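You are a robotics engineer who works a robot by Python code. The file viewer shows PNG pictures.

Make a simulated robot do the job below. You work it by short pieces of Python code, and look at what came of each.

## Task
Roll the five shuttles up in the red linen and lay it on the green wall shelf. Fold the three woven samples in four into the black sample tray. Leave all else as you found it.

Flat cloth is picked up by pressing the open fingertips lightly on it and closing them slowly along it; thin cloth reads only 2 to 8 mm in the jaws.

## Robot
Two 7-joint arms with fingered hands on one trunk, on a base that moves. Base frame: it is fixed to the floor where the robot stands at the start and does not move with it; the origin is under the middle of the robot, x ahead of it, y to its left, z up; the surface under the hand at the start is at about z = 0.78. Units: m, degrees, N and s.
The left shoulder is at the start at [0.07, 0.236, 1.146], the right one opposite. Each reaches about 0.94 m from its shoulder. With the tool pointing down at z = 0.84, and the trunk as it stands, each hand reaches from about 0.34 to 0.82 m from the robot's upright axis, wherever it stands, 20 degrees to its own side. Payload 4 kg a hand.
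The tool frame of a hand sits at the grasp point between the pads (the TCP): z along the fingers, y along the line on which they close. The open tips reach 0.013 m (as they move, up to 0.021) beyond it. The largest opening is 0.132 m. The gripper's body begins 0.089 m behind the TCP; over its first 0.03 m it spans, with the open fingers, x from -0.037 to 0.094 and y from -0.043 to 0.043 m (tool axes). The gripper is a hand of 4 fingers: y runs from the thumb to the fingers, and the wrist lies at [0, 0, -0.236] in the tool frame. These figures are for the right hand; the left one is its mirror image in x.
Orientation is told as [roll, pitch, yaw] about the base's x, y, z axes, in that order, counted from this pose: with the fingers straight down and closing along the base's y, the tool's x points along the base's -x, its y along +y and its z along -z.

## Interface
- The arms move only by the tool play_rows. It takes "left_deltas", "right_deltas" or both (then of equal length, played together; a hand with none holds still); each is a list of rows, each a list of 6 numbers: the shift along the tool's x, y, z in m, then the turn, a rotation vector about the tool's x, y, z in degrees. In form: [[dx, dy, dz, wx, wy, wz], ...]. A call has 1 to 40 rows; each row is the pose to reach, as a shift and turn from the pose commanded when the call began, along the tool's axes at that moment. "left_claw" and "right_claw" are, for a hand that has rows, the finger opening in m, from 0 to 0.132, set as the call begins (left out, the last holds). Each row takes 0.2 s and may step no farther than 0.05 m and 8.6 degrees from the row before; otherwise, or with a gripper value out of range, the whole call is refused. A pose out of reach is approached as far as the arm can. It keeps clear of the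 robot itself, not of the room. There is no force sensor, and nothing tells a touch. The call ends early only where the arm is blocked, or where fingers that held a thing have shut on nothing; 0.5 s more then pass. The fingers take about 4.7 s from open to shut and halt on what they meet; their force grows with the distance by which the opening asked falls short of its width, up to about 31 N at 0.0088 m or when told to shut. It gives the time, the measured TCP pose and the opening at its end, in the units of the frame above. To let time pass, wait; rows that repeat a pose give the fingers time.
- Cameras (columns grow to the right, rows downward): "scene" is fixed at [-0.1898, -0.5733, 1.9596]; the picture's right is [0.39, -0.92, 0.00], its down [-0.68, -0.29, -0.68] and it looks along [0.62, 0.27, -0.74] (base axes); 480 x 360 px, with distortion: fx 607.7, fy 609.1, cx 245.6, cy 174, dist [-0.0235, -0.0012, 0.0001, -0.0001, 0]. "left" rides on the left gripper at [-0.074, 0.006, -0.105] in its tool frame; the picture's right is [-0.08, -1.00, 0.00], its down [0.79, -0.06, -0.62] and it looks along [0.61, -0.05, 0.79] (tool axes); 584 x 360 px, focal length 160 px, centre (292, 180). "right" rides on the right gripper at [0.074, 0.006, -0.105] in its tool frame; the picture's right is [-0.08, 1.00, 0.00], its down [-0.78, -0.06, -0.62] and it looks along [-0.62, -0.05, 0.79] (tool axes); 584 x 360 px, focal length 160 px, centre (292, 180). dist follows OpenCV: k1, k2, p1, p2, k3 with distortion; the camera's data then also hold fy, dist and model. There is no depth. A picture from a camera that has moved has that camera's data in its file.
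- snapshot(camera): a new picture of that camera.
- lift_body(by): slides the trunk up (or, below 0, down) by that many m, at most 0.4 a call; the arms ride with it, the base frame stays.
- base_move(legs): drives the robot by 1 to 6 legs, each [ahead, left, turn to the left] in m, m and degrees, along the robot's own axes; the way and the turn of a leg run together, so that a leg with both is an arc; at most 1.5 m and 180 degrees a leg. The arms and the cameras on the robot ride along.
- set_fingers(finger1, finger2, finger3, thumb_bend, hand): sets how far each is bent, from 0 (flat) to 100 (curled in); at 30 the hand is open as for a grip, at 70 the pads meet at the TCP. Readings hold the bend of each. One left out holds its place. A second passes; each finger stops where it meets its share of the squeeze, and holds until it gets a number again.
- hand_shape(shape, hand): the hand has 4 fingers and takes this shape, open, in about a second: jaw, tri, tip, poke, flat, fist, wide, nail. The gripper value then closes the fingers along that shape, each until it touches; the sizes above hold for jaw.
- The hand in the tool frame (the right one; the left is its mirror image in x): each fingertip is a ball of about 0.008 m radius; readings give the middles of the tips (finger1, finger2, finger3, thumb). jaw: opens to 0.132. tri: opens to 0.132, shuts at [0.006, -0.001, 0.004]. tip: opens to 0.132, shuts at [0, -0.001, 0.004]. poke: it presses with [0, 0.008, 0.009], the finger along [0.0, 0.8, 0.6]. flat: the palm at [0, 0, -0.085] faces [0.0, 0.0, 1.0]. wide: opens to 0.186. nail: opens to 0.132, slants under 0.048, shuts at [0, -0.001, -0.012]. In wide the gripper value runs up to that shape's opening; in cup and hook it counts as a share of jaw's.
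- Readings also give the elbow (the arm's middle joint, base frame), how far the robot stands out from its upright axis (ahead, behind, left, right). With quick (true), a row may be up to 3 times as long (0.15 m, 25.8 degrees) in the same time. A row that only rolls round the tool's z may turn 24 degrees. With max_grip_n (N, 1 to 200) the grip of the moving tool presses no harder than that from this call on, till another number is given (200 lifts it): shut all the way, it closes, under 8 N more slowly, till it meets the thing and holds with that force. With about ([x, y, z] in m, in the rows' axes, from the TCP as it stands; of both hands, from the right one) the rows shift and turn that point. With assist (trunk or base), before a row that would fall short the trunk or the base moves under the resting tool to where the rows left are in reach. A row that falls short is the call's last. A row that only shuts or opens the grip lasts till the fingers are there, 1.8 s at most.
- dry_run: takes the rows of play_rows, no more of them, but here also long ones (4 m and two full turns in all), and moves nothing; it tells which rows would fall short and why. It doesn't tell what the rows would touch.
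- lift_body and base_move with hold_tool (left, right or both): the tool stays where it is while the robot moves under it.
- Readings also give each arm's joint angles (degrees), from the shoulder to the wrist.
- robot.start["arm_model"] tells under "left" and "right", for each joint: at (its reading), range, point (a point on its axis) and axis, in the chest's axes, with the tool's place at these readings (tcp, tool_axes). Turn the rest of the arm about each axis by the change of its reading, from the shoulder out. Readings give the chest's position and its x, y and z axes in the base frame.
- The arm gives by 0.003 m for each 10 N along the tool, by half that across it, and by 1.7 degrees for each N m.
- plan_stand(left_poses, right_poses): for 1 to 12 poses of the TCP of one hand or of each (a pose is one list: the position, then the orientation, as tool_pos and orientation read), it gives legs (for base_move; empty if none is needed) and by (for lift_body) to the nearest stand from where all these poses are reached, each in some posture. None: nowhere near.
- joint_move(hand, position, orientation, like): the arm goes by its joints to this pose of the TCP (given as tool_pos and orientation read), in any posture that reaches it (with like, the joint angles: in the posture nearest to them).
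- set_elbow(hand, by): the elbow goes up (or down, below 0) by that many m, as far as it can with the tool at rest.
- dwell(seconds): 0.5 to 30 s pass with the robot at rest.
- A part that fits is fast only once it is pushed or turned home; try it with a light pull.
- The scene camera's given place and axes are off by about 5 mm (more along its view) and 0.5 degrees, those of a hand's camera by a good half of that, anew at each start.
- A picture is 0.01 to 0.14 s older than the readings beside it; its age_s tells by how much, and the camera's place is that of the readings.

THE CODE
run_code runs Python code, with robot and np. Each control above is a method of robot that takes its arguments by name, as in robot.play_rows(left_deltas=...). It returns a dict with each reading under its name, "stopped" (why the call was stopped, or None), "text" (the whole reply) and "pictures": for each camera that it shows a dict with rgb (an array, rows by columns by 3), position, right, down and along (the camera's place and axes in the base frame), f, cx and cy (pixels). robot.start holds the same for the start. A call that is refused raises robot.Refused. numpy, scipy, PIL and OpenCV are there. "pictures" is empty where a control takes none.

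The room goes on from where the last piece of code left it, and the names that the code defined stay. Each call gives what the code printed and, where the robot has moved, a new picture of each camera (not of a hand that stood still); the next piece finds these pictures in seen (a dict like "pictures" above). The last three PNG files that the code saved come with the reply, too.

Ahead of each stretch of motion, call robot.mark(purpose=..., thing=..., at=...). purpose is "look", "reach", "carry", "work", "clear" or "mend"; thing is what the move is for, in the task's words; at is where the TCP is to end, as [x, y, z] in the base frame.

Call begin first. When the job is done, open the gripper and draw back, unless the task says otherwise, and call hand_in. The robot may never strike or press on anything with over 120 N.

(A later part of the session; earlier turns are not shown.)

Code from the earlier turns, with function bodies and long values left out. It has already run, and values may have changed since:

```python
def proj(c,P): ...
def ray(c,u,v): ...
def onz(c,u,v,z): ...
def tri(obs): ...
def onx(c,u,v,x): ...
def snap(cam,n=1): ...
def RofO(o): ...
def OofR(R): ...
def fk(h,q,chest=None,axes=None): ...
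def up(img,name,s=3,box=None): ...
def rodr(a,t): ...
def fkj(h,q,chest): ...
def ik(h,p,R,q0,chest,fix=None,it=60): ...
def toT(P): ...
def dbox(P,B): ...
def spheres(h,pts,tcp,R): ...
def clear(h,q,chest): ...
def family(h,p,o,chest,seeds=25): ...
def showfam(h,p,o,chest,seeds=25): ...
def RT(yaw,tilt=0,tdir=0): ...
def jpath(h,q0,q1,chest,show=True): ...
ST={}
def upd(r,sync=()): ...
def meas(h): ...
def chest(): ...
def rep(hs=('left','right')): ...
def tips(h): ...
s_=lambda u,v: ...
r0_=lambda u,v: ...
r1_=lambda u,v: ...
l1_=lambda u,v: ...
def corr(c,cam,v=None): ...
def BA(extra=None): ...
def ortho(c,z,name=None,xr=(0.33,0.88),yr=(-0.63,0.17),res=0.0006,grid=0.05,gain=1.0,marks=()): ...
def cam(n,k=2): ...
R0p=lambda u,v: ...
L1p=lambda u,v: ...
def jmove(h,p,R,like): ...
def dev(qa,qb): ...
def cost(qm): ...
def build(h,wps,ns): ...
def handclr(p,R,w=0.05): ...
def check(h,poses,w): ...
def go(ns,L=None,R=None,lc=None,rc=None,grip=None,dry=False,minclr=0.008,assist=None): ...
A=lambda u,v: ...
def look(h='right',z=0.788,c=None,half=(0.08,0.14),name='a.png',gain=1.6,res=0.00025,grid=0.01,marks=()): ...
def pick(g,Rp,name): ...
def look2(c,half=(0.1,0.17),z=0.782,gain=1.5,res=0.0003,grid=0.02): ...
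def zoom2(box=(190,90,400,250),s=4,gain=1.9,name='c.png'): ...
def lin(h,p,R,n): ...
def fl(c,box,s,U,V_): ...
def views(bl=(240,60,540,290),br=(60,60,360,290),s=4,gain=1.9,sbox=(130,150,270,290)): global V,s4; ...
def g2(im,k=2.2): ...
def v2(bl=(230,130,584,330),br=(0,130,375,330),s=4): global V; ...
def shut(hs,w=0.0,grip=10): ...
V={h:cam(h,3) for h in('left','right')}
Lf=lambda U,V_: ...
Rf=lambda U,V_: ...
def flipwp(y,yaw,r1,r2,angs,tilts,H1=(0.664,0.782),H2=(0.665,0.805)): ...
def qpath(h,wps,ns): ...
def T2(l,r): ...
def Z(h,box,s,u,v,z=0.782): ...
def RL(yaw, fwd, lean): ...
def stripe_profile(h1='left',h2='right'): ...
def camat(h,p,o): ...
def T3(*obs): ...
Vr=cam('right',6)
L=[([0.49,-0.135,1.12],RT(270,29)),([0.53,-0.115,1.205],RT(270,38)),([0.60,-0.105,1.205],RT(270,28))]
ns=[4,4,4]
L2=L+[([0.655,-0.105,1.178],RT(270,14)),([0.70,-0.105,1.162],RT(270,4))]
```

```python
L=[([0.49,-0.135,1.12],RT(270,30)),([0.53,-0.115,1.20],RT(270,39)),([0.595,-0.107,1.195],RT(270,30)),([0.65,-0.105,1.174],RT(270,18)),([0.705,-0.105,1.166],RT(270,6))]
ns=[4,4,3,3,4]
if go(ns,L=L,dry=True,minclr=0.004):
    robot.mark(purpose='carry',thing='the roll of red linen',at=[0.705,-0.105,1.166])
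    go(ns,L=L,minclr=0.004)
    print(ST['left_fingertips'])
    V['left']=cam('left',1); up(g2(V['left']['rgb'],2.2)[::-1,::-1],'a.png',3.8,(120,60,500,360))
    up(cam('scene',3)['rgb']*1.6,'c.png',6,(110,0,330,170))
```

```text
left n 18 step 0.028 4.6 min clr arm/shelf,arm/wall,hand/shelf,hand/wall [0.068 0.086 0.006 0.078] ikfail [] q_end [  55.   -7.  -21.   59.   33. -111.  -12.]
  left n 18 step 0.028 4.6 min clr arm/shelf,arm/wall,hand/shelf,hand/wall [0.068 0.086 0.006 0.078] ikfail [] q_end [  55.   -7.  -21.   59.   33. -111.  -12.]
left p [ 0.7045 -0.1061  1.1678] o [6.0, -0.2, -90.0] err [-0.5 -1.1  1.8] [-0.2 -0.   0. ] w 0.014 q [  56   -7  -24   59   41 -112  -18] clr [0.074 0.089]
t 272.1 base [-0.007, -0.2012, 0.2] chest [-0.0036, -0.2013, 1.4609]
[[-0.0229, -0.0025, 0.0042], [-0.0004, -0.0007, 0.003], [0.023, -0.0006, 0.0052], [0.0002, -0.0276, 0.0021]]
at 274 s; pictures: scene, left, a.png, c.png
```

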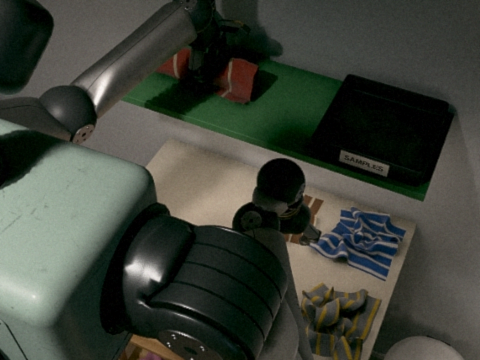

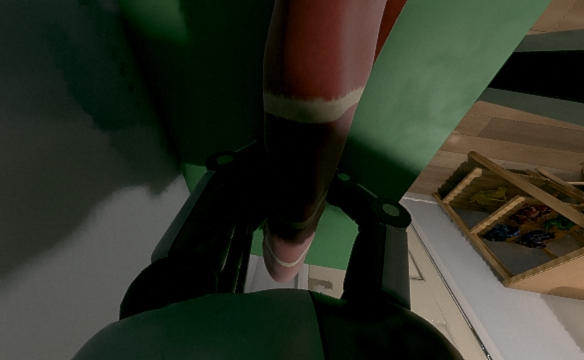

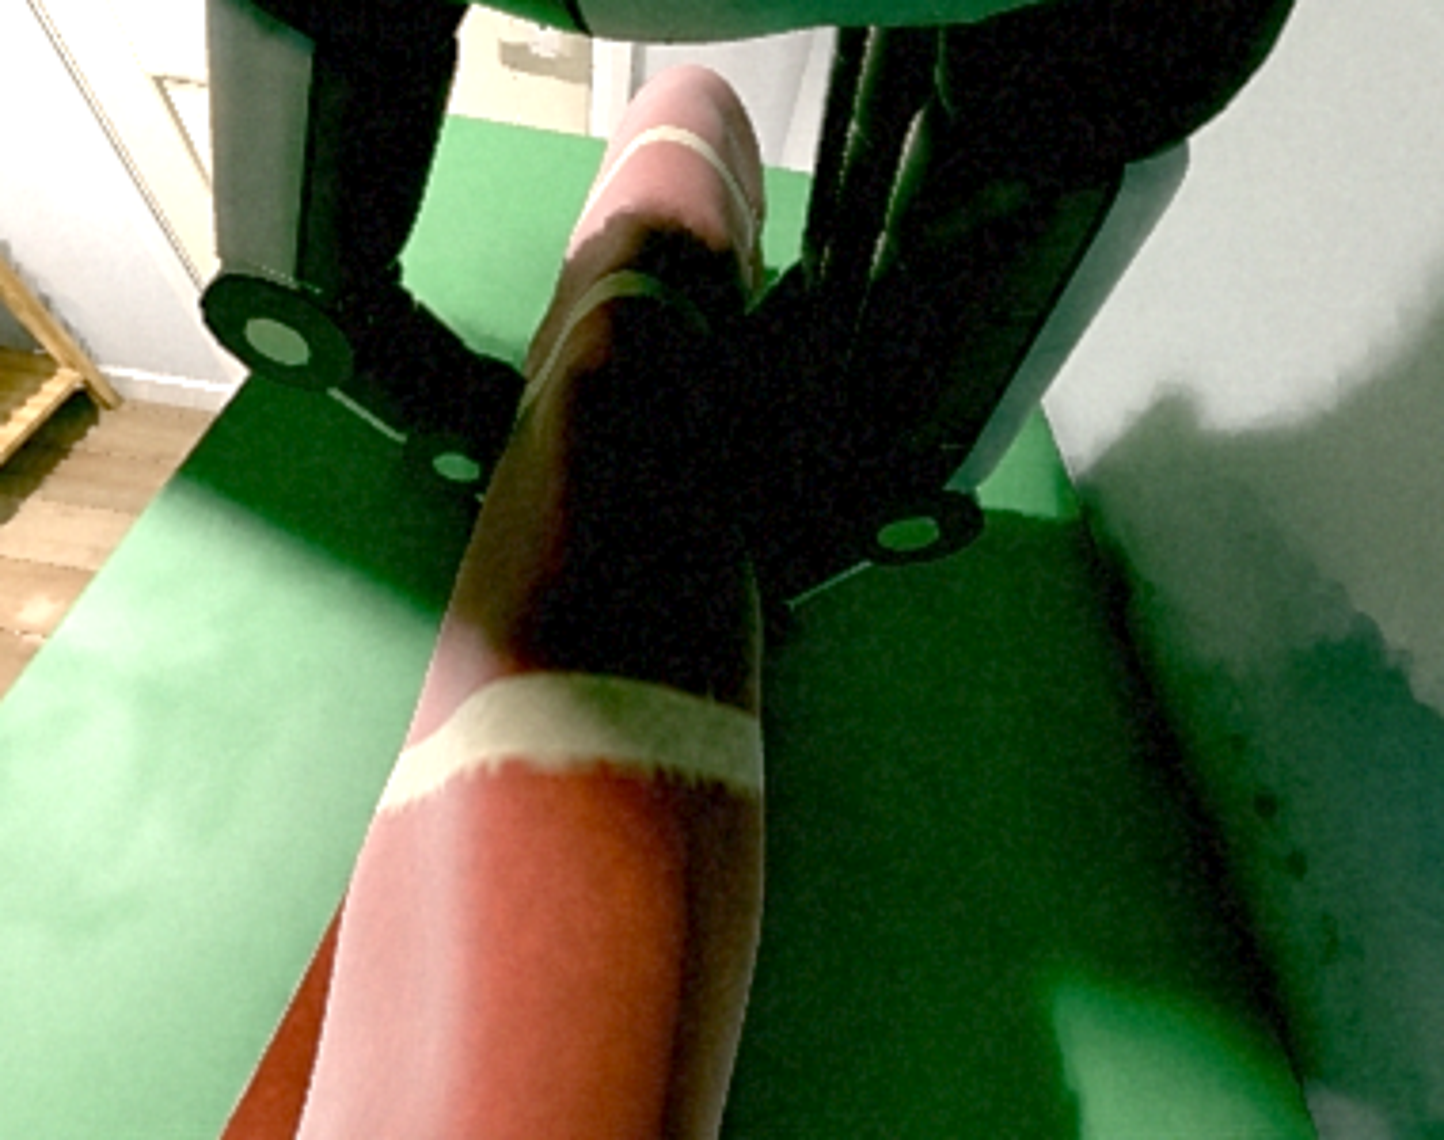

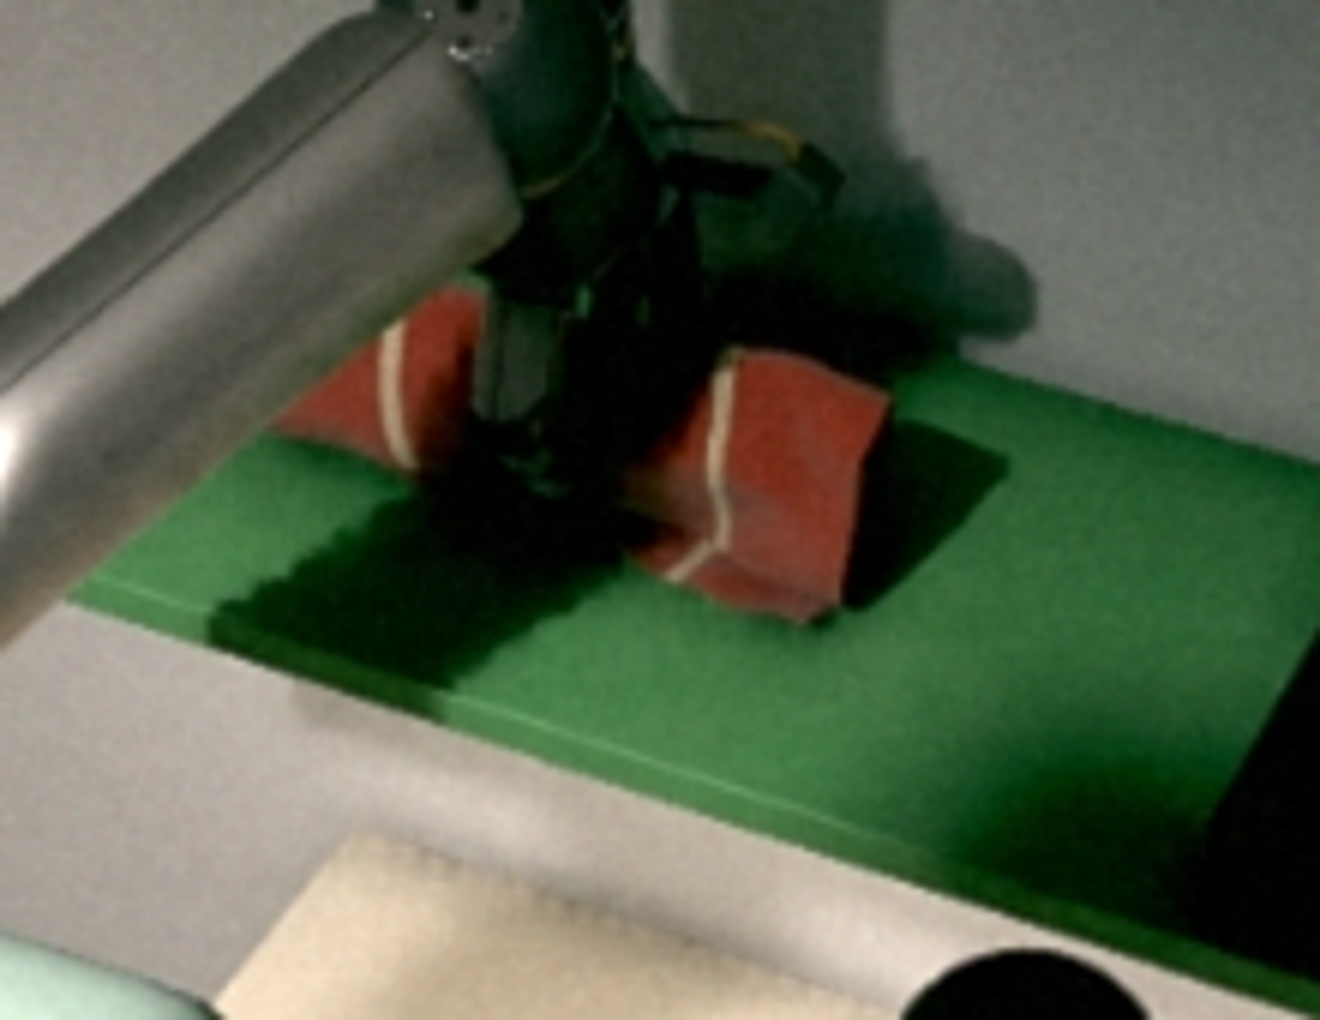

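```python
robot.mark(purpose='carry',thing='the roll of red linen',at=[0.708,-0.105,1.159])
go([3],L=[([0.708,-0.105,1.1585],RT(270,3))],minclr=-0.003)
print(ST['left_fingertips'])
up(cam('scene',3)['rgb']*1.6,'c.png',6,(110,0,330,170))
```

```text
left n 3 step 0.004 1.4 min clr arm/shelf,arm/wall,hand/shelf,hand/wall [0.06  0.078 0.    0.073] ikfail [] q_end [  58.   -8.  -21.   52.   39. -111.  -18.]
left p [ 0.7068 -0.1059  1.1659] o [2.8, -0.2, -90.3] err [-1.2 -0.9  7.4] [-0.2  0.2 -0.3] w 0.0142 q [  59   -8  -21   52   39 -111  -18] clr [0.071 0.082]
t 274.7 base [-0.0071, -0.2012, 0.2] chest [-0.0055, -0.2013, 1.4609]
[[-0.0229, -0.0025, 0.0042], [-0.0004, -0.0007, 0.003], [0.0224, 0.0008, 0.0068], [0.0002, -0.0276, 0.0021]]
at 275 s; pictures: scene, left, c.png
```

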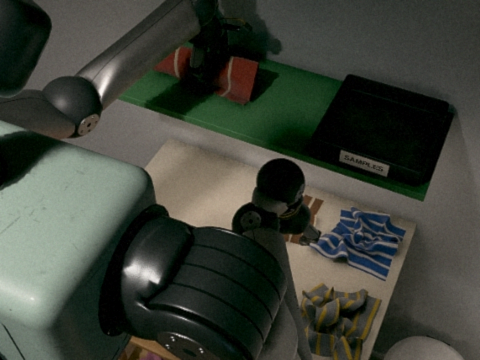

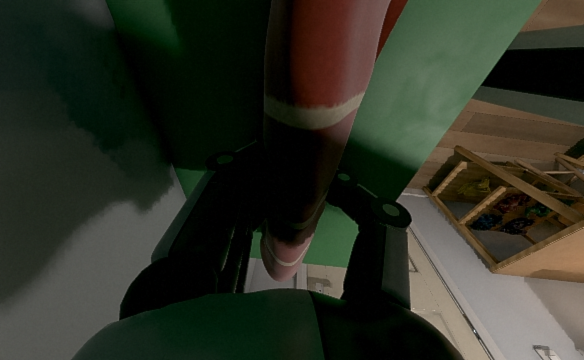

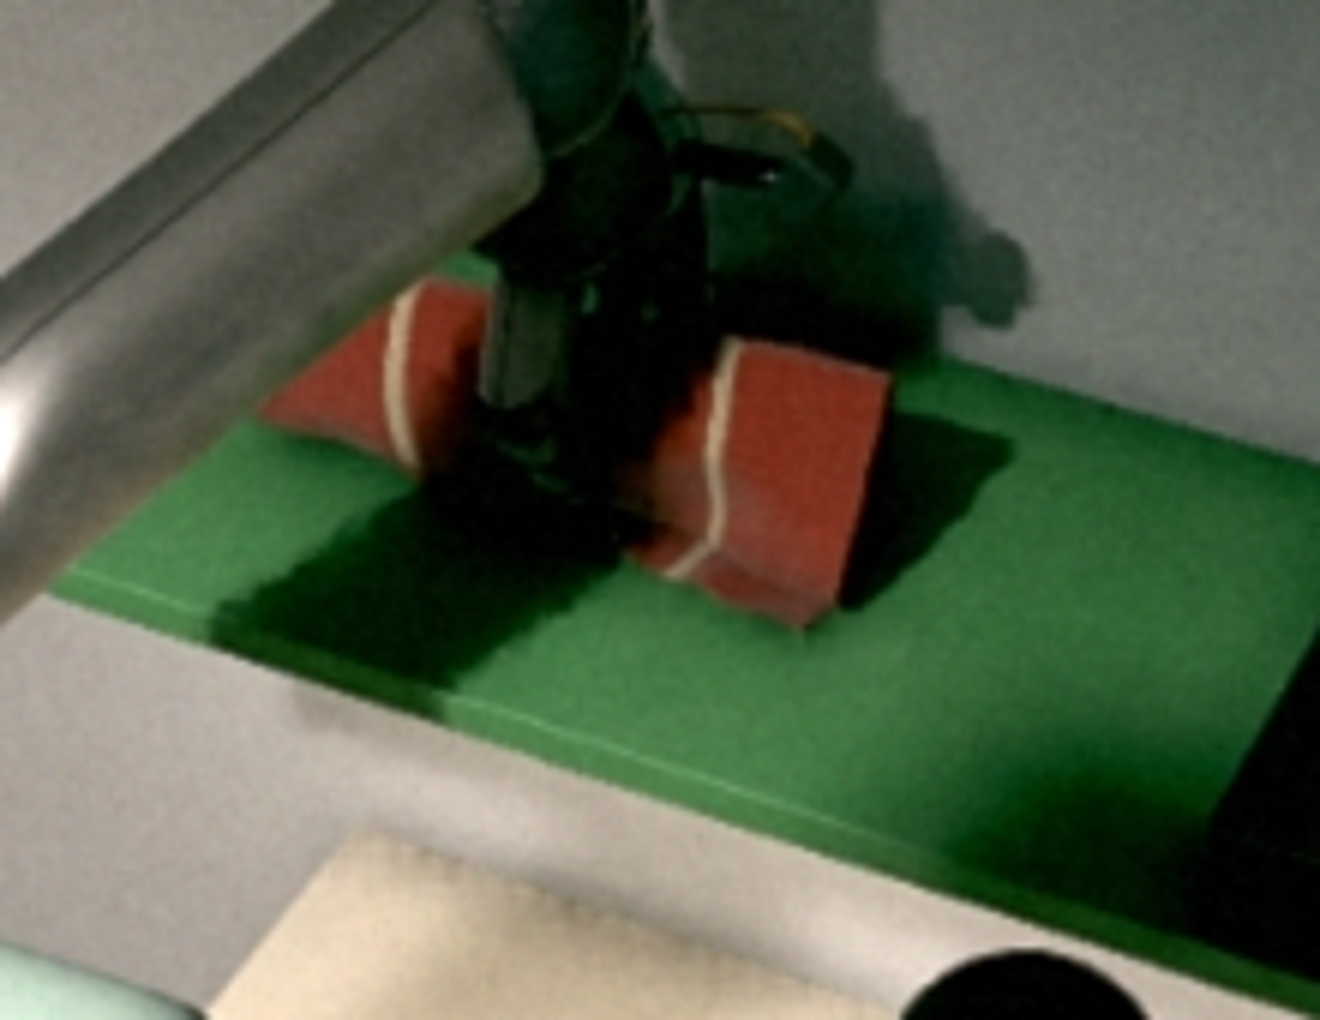

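```python
robot.mark(purpose='clear',thing='the roll of red linen',at=[0.712,-0.105,1.162])
go([2,11],L=[([0.708,-0.105,1.1625],RT(270,3)),([0.712,-0.105,1.1625],RT(270,3))],lc=0.088,minclr=-0.003)
print(ST['left_fingertips'])
V['left']=cam('left',2); up(g2(V['left']['rgb'],2.8)[::-1,::-1],'a.png',3.8,(120,60,500,360))
up(cam('scene',3)['rgb']*1.6,'c.png',6,(110,0,330,170))
```

```text
left n 13 step 0.002 0.0 min clr arm/shelf,arm/wall,hand/shelf,hand/wall [0.062 0.074 0.    0.051] ikfail [] q_end [  60.   -9.  -20.   49.   38. -109.  -18.]
left p [ 0.711  -0.1055  1.1633] o [2.9, 0.1, -90.2] err [-1.  -0.5  0.8] [ 0.1  0.1 -0.2] w 0.0851 q [  59   -8  -21   51   38 -111  -18] clr [0.07  0.077]
t 278.5 base [-0.007, -0.2012, 0.2] chest [-0.0027, -0.2013, 1.4607]
[[-0.0225, 0.052, 0.0045], [-0.0003, 0.0531, 0.0051], [0.0231, 0.0526, 0.0047], [0.0003, -0.0541, 0.0044]]
at 279 s; pictures: scene, left, a.png, c.png
```

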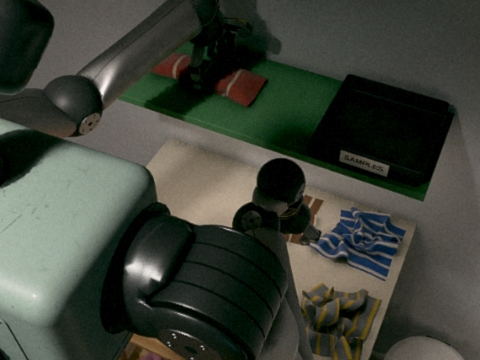

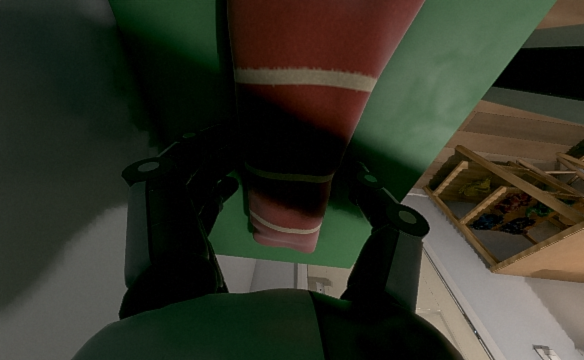

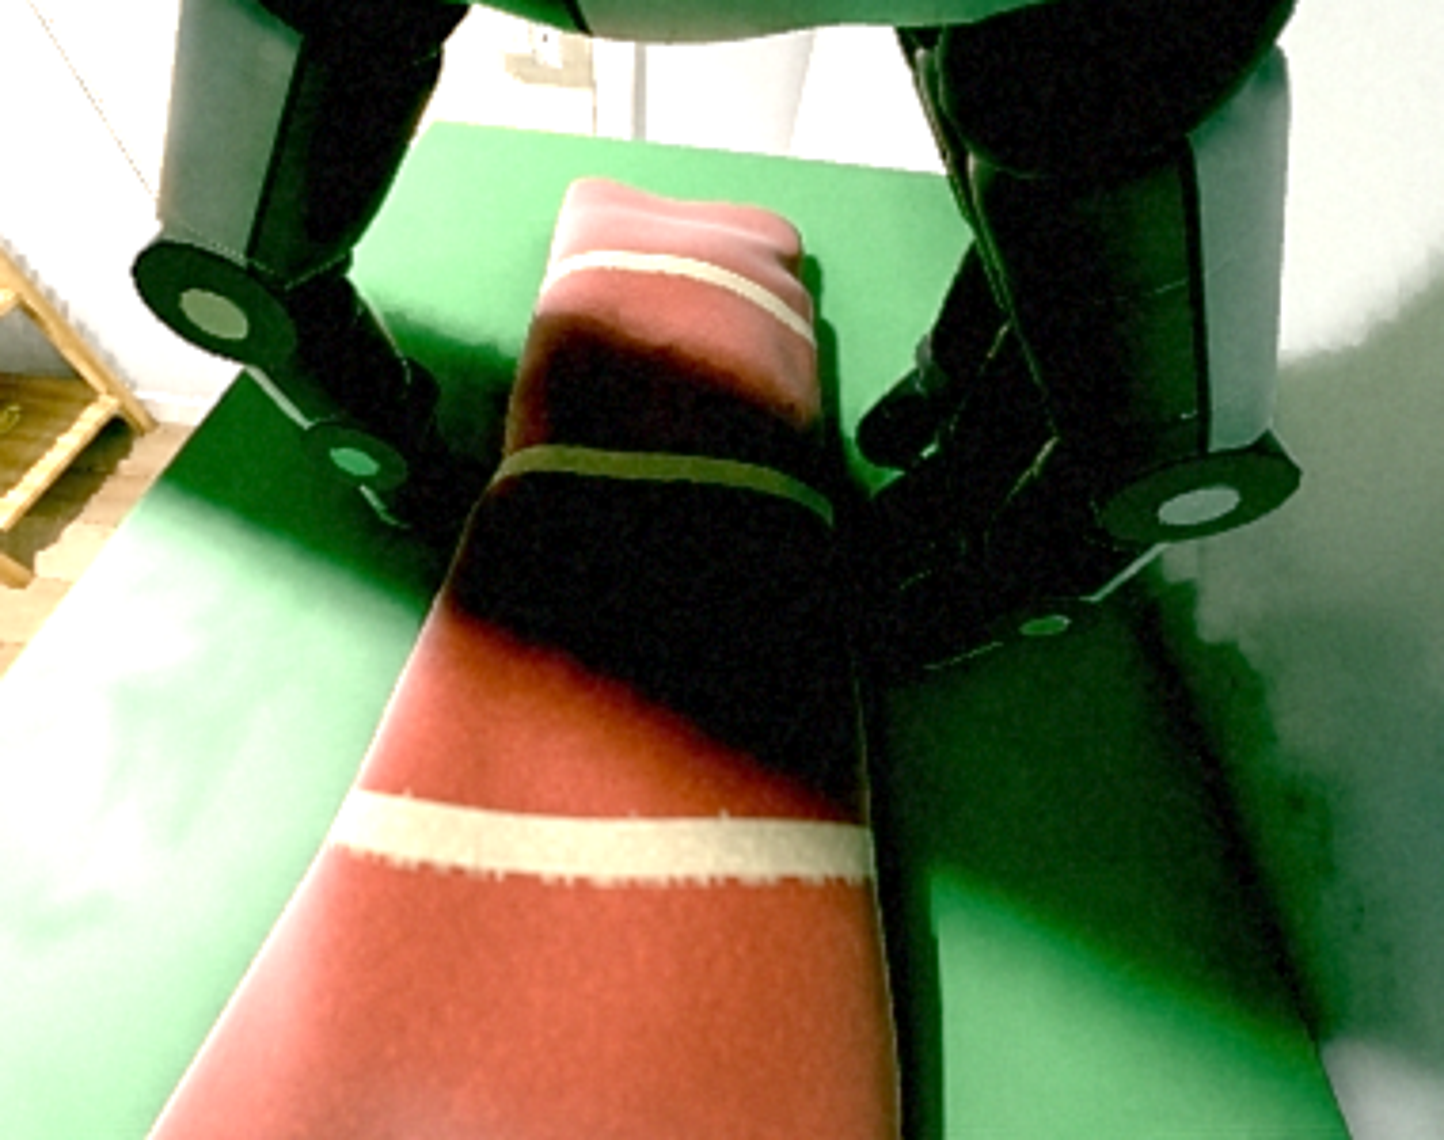

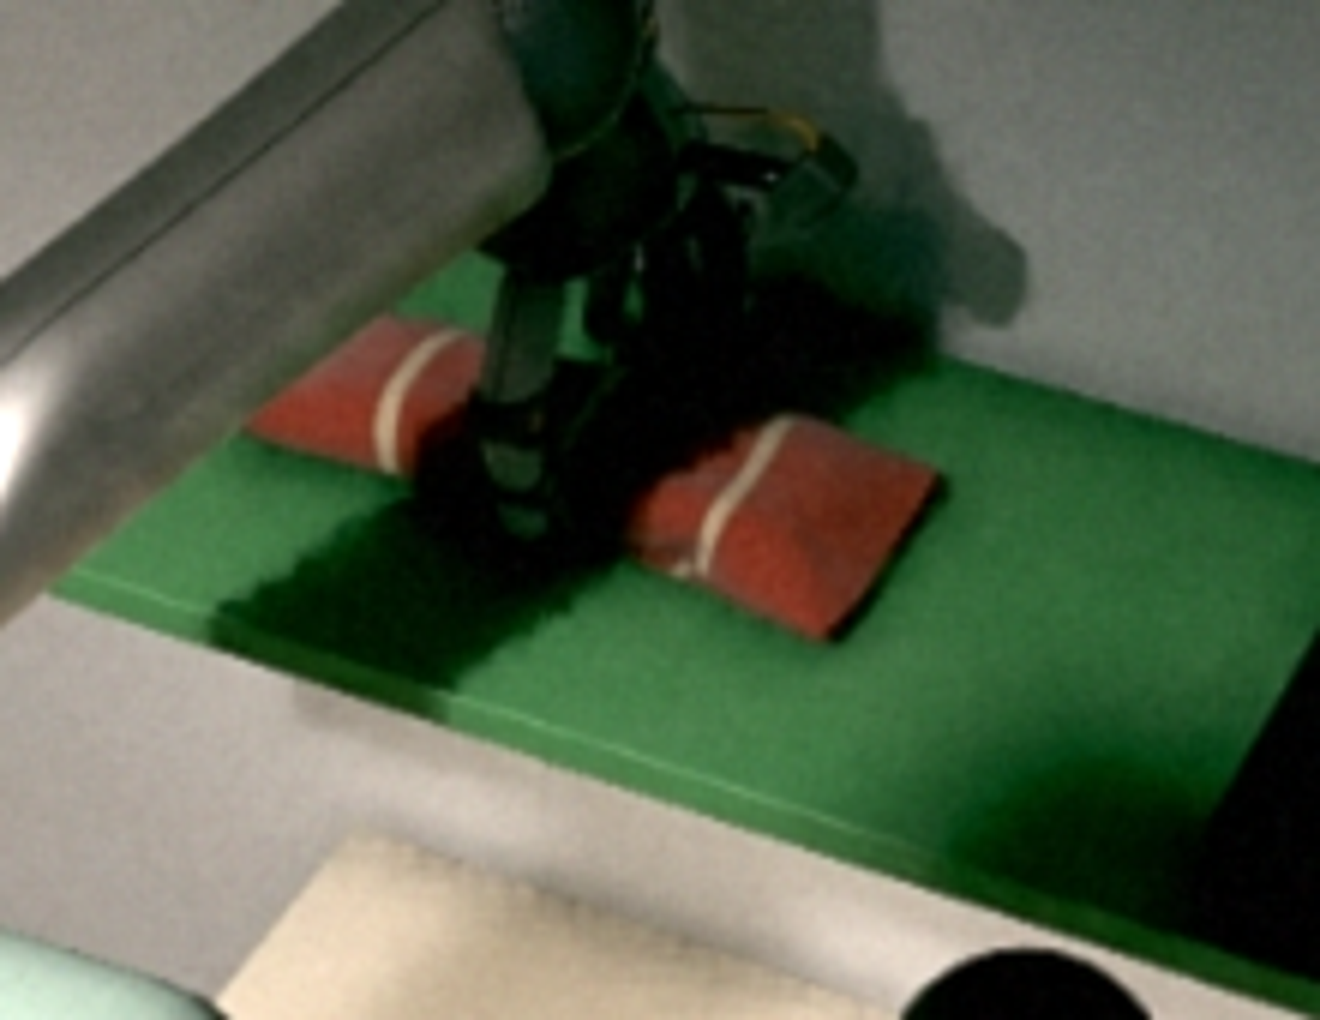

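```python
robot.mark(purpose='clear',thing='the roll of red linen',at=[0.47,-0.14,1.06])
L=[([0.708,-0.105,1.185],RT(270,8)),([0.685,-0.105,1.225],RT(270,21)),([0.56,-0.11,1.235],RT(262,38)),([0.485,-0.13,1.16],RT(232,38)),([0.47,-0.14,1.06],RT(185,22))]
ns=[3,3,4,5,7]
if go(ns,L=L,lc=0.097,dry=True,minclr=-0.001):
    go(ns,L=L,lc=0.097,minclr=-0.001)
    sc=cam('scene',5)
    up(sc['rgb']*1.7,'a.png',6,(110,10,330,160))
    ortho(sc,1.155,'b.png',xr=(0.55,0.85),yr=(-0.64,0.12),res=0.0005,grid=0.05,gain=2.2)
```

```text
left n 22 step 0.038 9.4 min clr arm/shelf,arm/wall,hand/shelf,hand/wall [0.068 0.076 0.004 0.048] ikfail [] q_end [  16.   17.  -48.  121.   24. -105.  -58.]
at 279 s; pictures: scene
```

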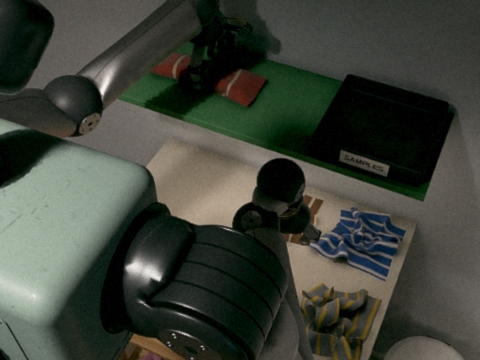

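```python
ns=[3,3,4,5,9]
if go(ns,L=L,lc=0.097,dry=True,minclr=-0.001):
    go(ns,L=L,lc=0.097,minclr=-0.001)
    sc=cam('scene',5)
    up(sc['rgb']*1.7,'a.png',6,(110,10,330,160))
    ortho(sc,1.155,'b.png',xr=(0.55,0.85),yr=(-0.64,0.12),res=0.0005,grid=0.05,gain=2.2)
```

```text
left n 24 step 0.038 7.3 min clr arm/shelf,arm/wall,hand/shelf,hand/wall [0.068 0.076 0.004 0.048] ikfail [] q_end [  16.   17.  -48.  121.   24. -105.  -58.]
  left n 24 step 0.038 7.3 min clr arm/shelf,arm/wall,hand/shelf,hand/wall [0.068 0.076 0.004 0.048] ikfail [] q_end [  16.   17.  -48.  121.   24. -105.  -58.]
left p [ 0.4689 -0.1407  1.0608] o [2.1, 22.0, -174.4] err [-1.1 -0.7  0.8] [-0.1 -0.1  0.2] w 0.0948 q [  20   19  -55  120   35 -105  -63] clr [0.107 0.347]
t 284.3 base [-0.007, -0.2012, 0.2] chest [-0.0044, -0.2007, 1.4605]
at 284 s; pictures: scene, left, a.png, b.png
```

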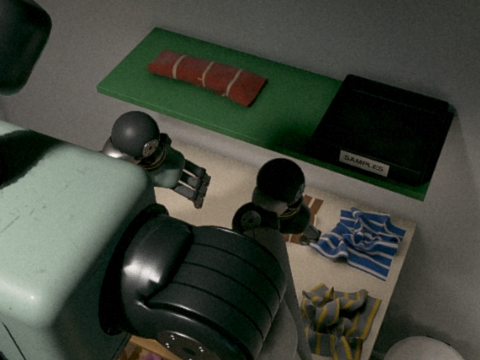

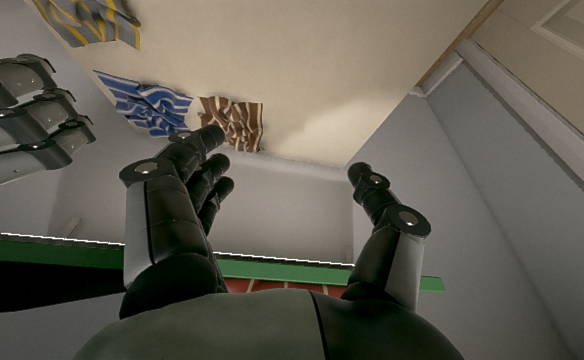

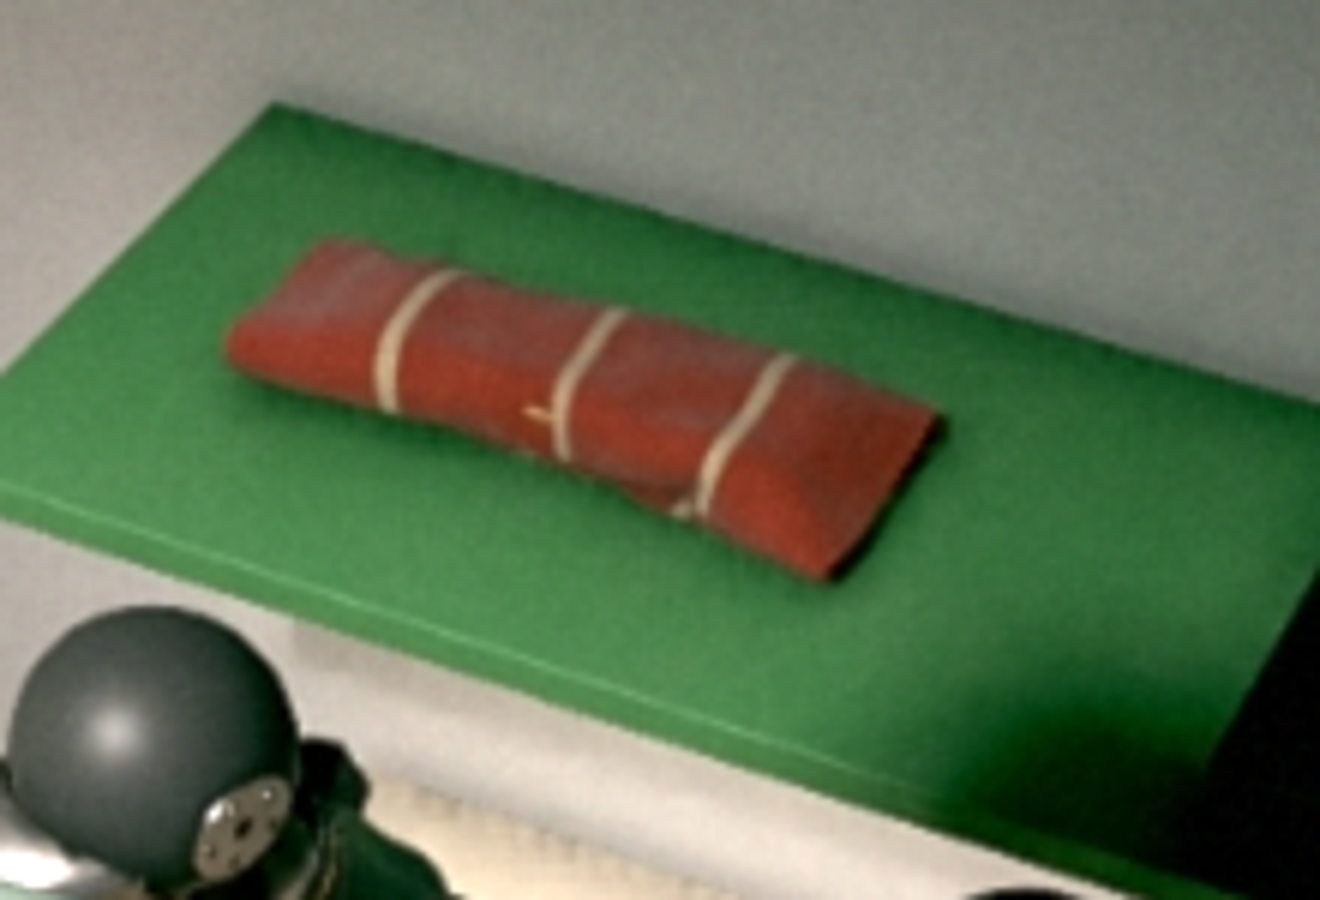

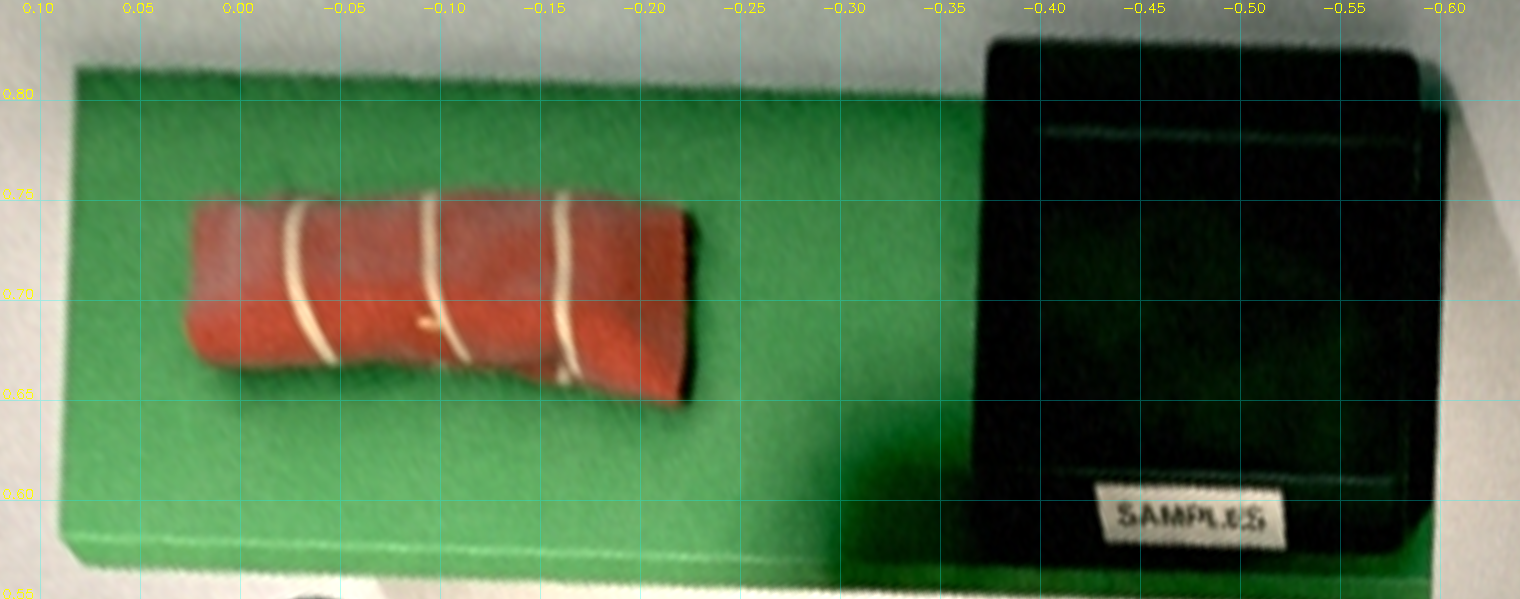

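```python
rep()
```

```text
left p [ 0.4689 -0.1407  1.0608] o [2.1, 22.0, -174.4] err [-1.1 -0.7  0.8] [-0.1 -0.1  0.2] w 0.0948 q [  20   19  -55  120   35 -105  -63] clr [0.107 0.347]
right p [ 0.4791 -0.382   1.0153] o [-0.1, -17.0, -0.1] err [0.  0.  0.6] [-0.  -0.1  0.1] w 0.0383 q [   5   17  -30  118   44 -102 -100] clr [0.083 0.321]
t 284.3 base [-0.007, -0.2012, 0.2] chest [-0.0044, -0.2007, 1.4605]
at 284 s; pictures: none, as the robot has not moved
```

```python
C={n:cam(n,2) for n in('scene','left','right')}
up(C['scene']['rgb'],'s.png',2.5)
up(g2(C['left']['rgb'])[::-1,::-1],'a.png',2.5)
up(g2(C['right']['rgb'])[::-1,::-1],'b.png',2.5)
```

```text
at 284 s; pictures: s.png, a.png, b.png
```

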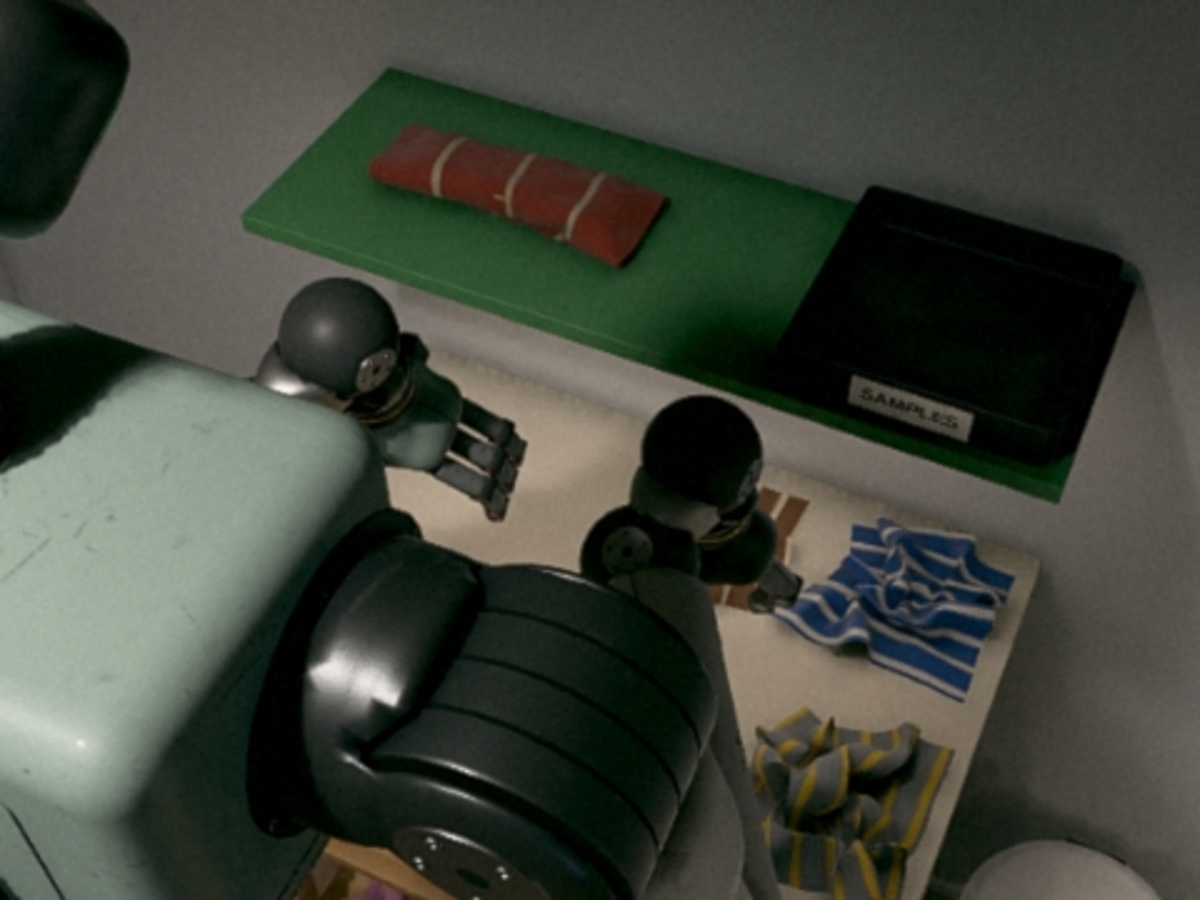

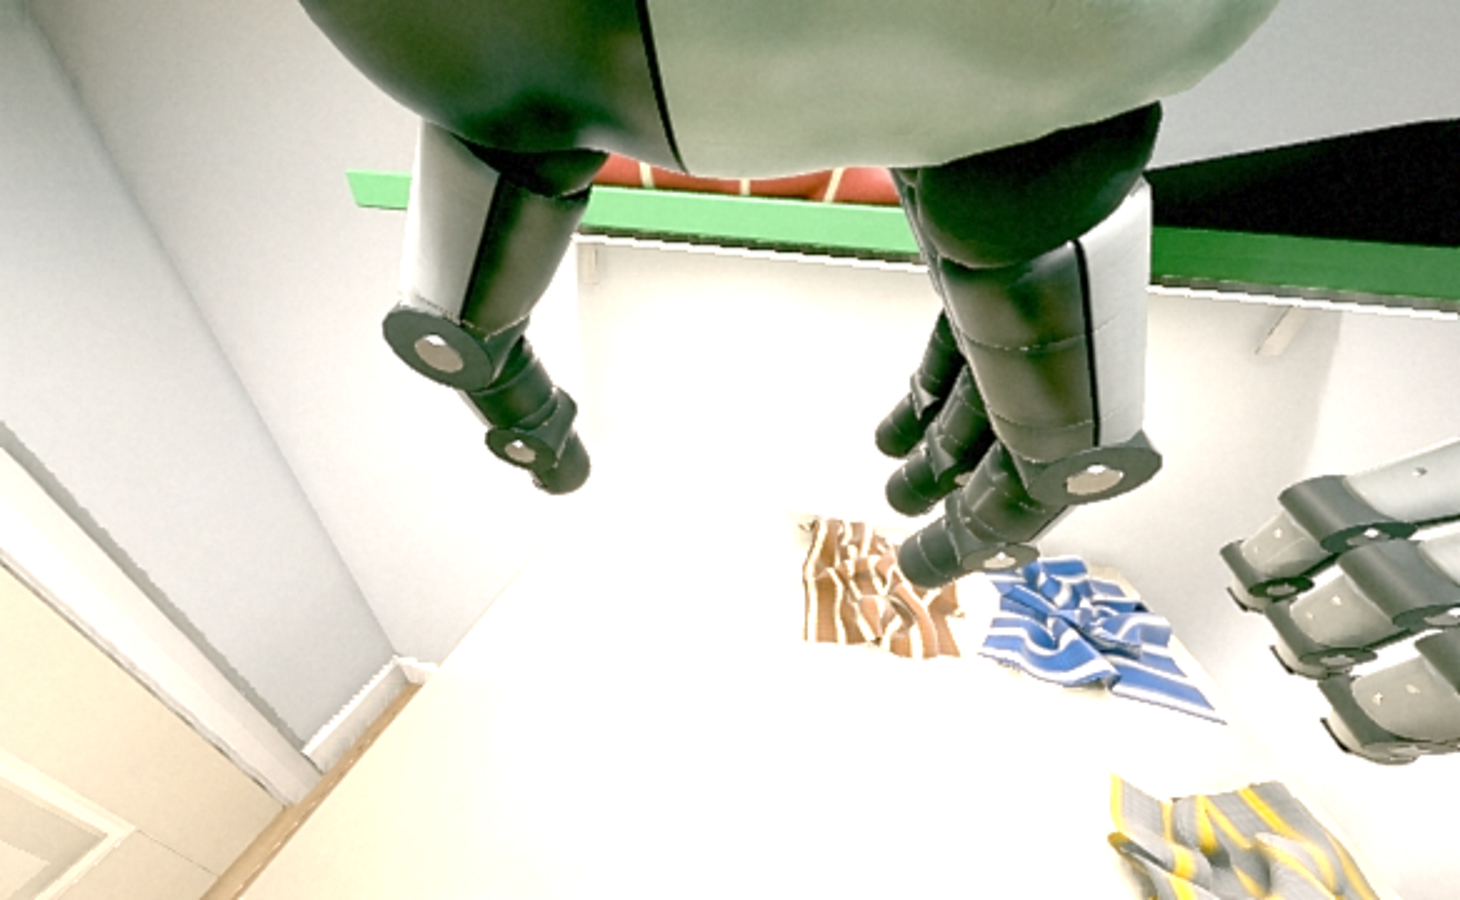

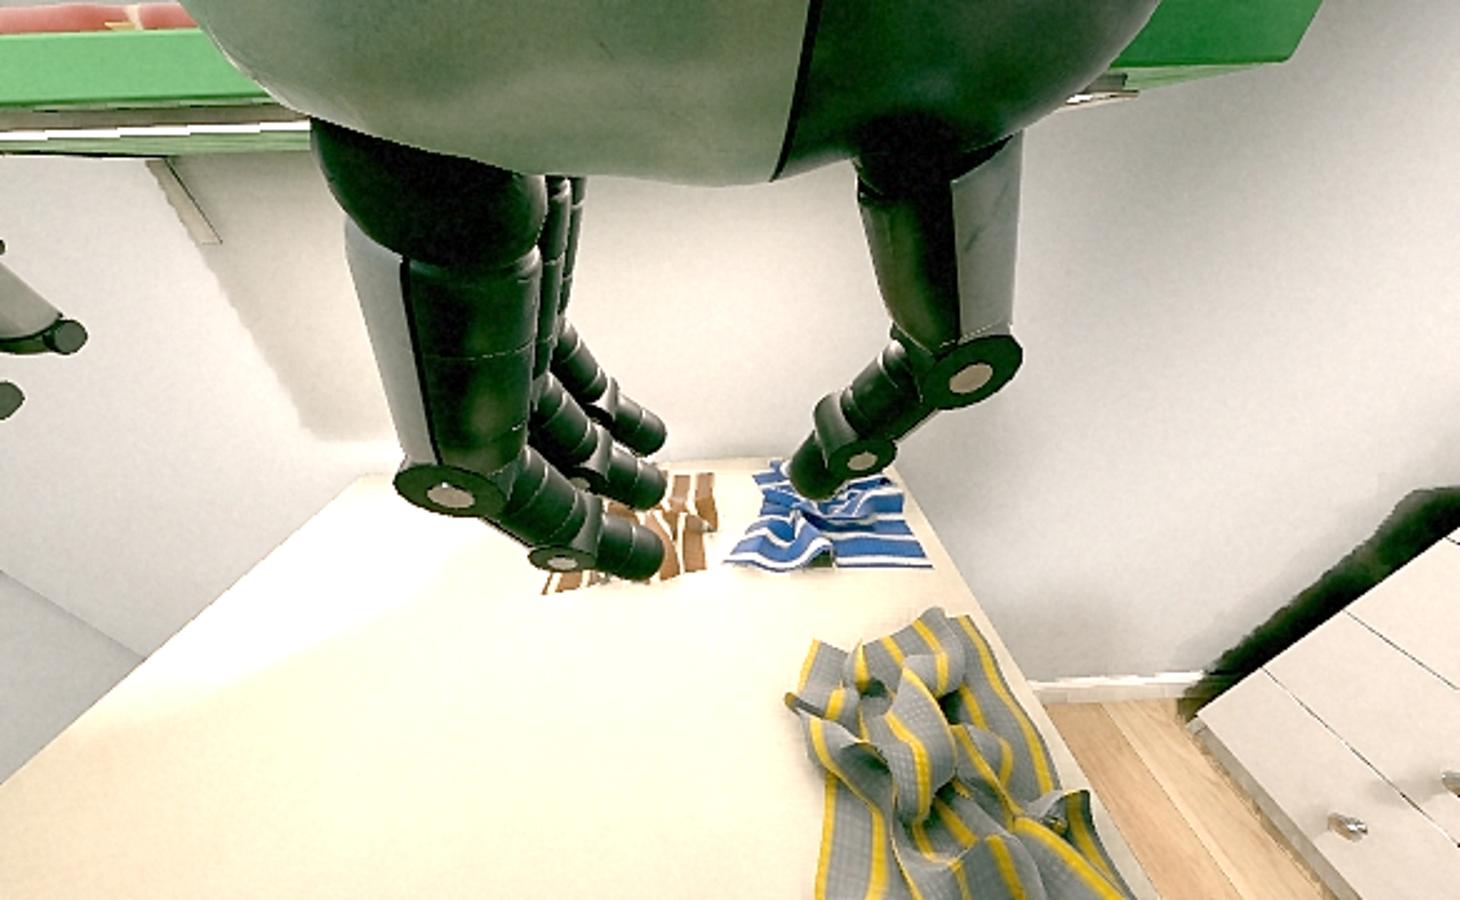

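```python
c=C['right']
for U,V_ in [(1185,722),(1335,899),(1030,705)]:
    cc,a,b=fl(c,(0,0),2.5,U,V_); print(onz(cc,a,b,0.0).round(3))
ortho(C['right'],0.783,'a.png',xr=(0.34,0.84),yr=(-0.64,-0.10),res=0.0005,gain=1.6)
ortho(C['left'],0.783,'b.png',xr=(0.34,0.84),yr=(-0.64,-0.10),res=0.0005,gain=1.2)
ortho(C['scene'],0.783,'s.png',xr=(0.34,0.84),yr=(-0.64,-0.10),res=0.0005,gain=1.4)
print({k:v for k,v in ST.items() if 'stand' in k or 'out' in k})
```

```text
[ 0.697 -1.452  0.   ]
[ 0.418 -1.438  0.   ]
[ 0.763 -1.118  0.   ]
{'stands out': [0.52, 0.29, 0.4, 0.4], "right joints allow a turn about the tool's z of": [290.0, -110.0], "left joints allow a turn about the tool's z of": [140.0, -250.0]}
at 284 s; pictures: a.png, b.png, s.png
```

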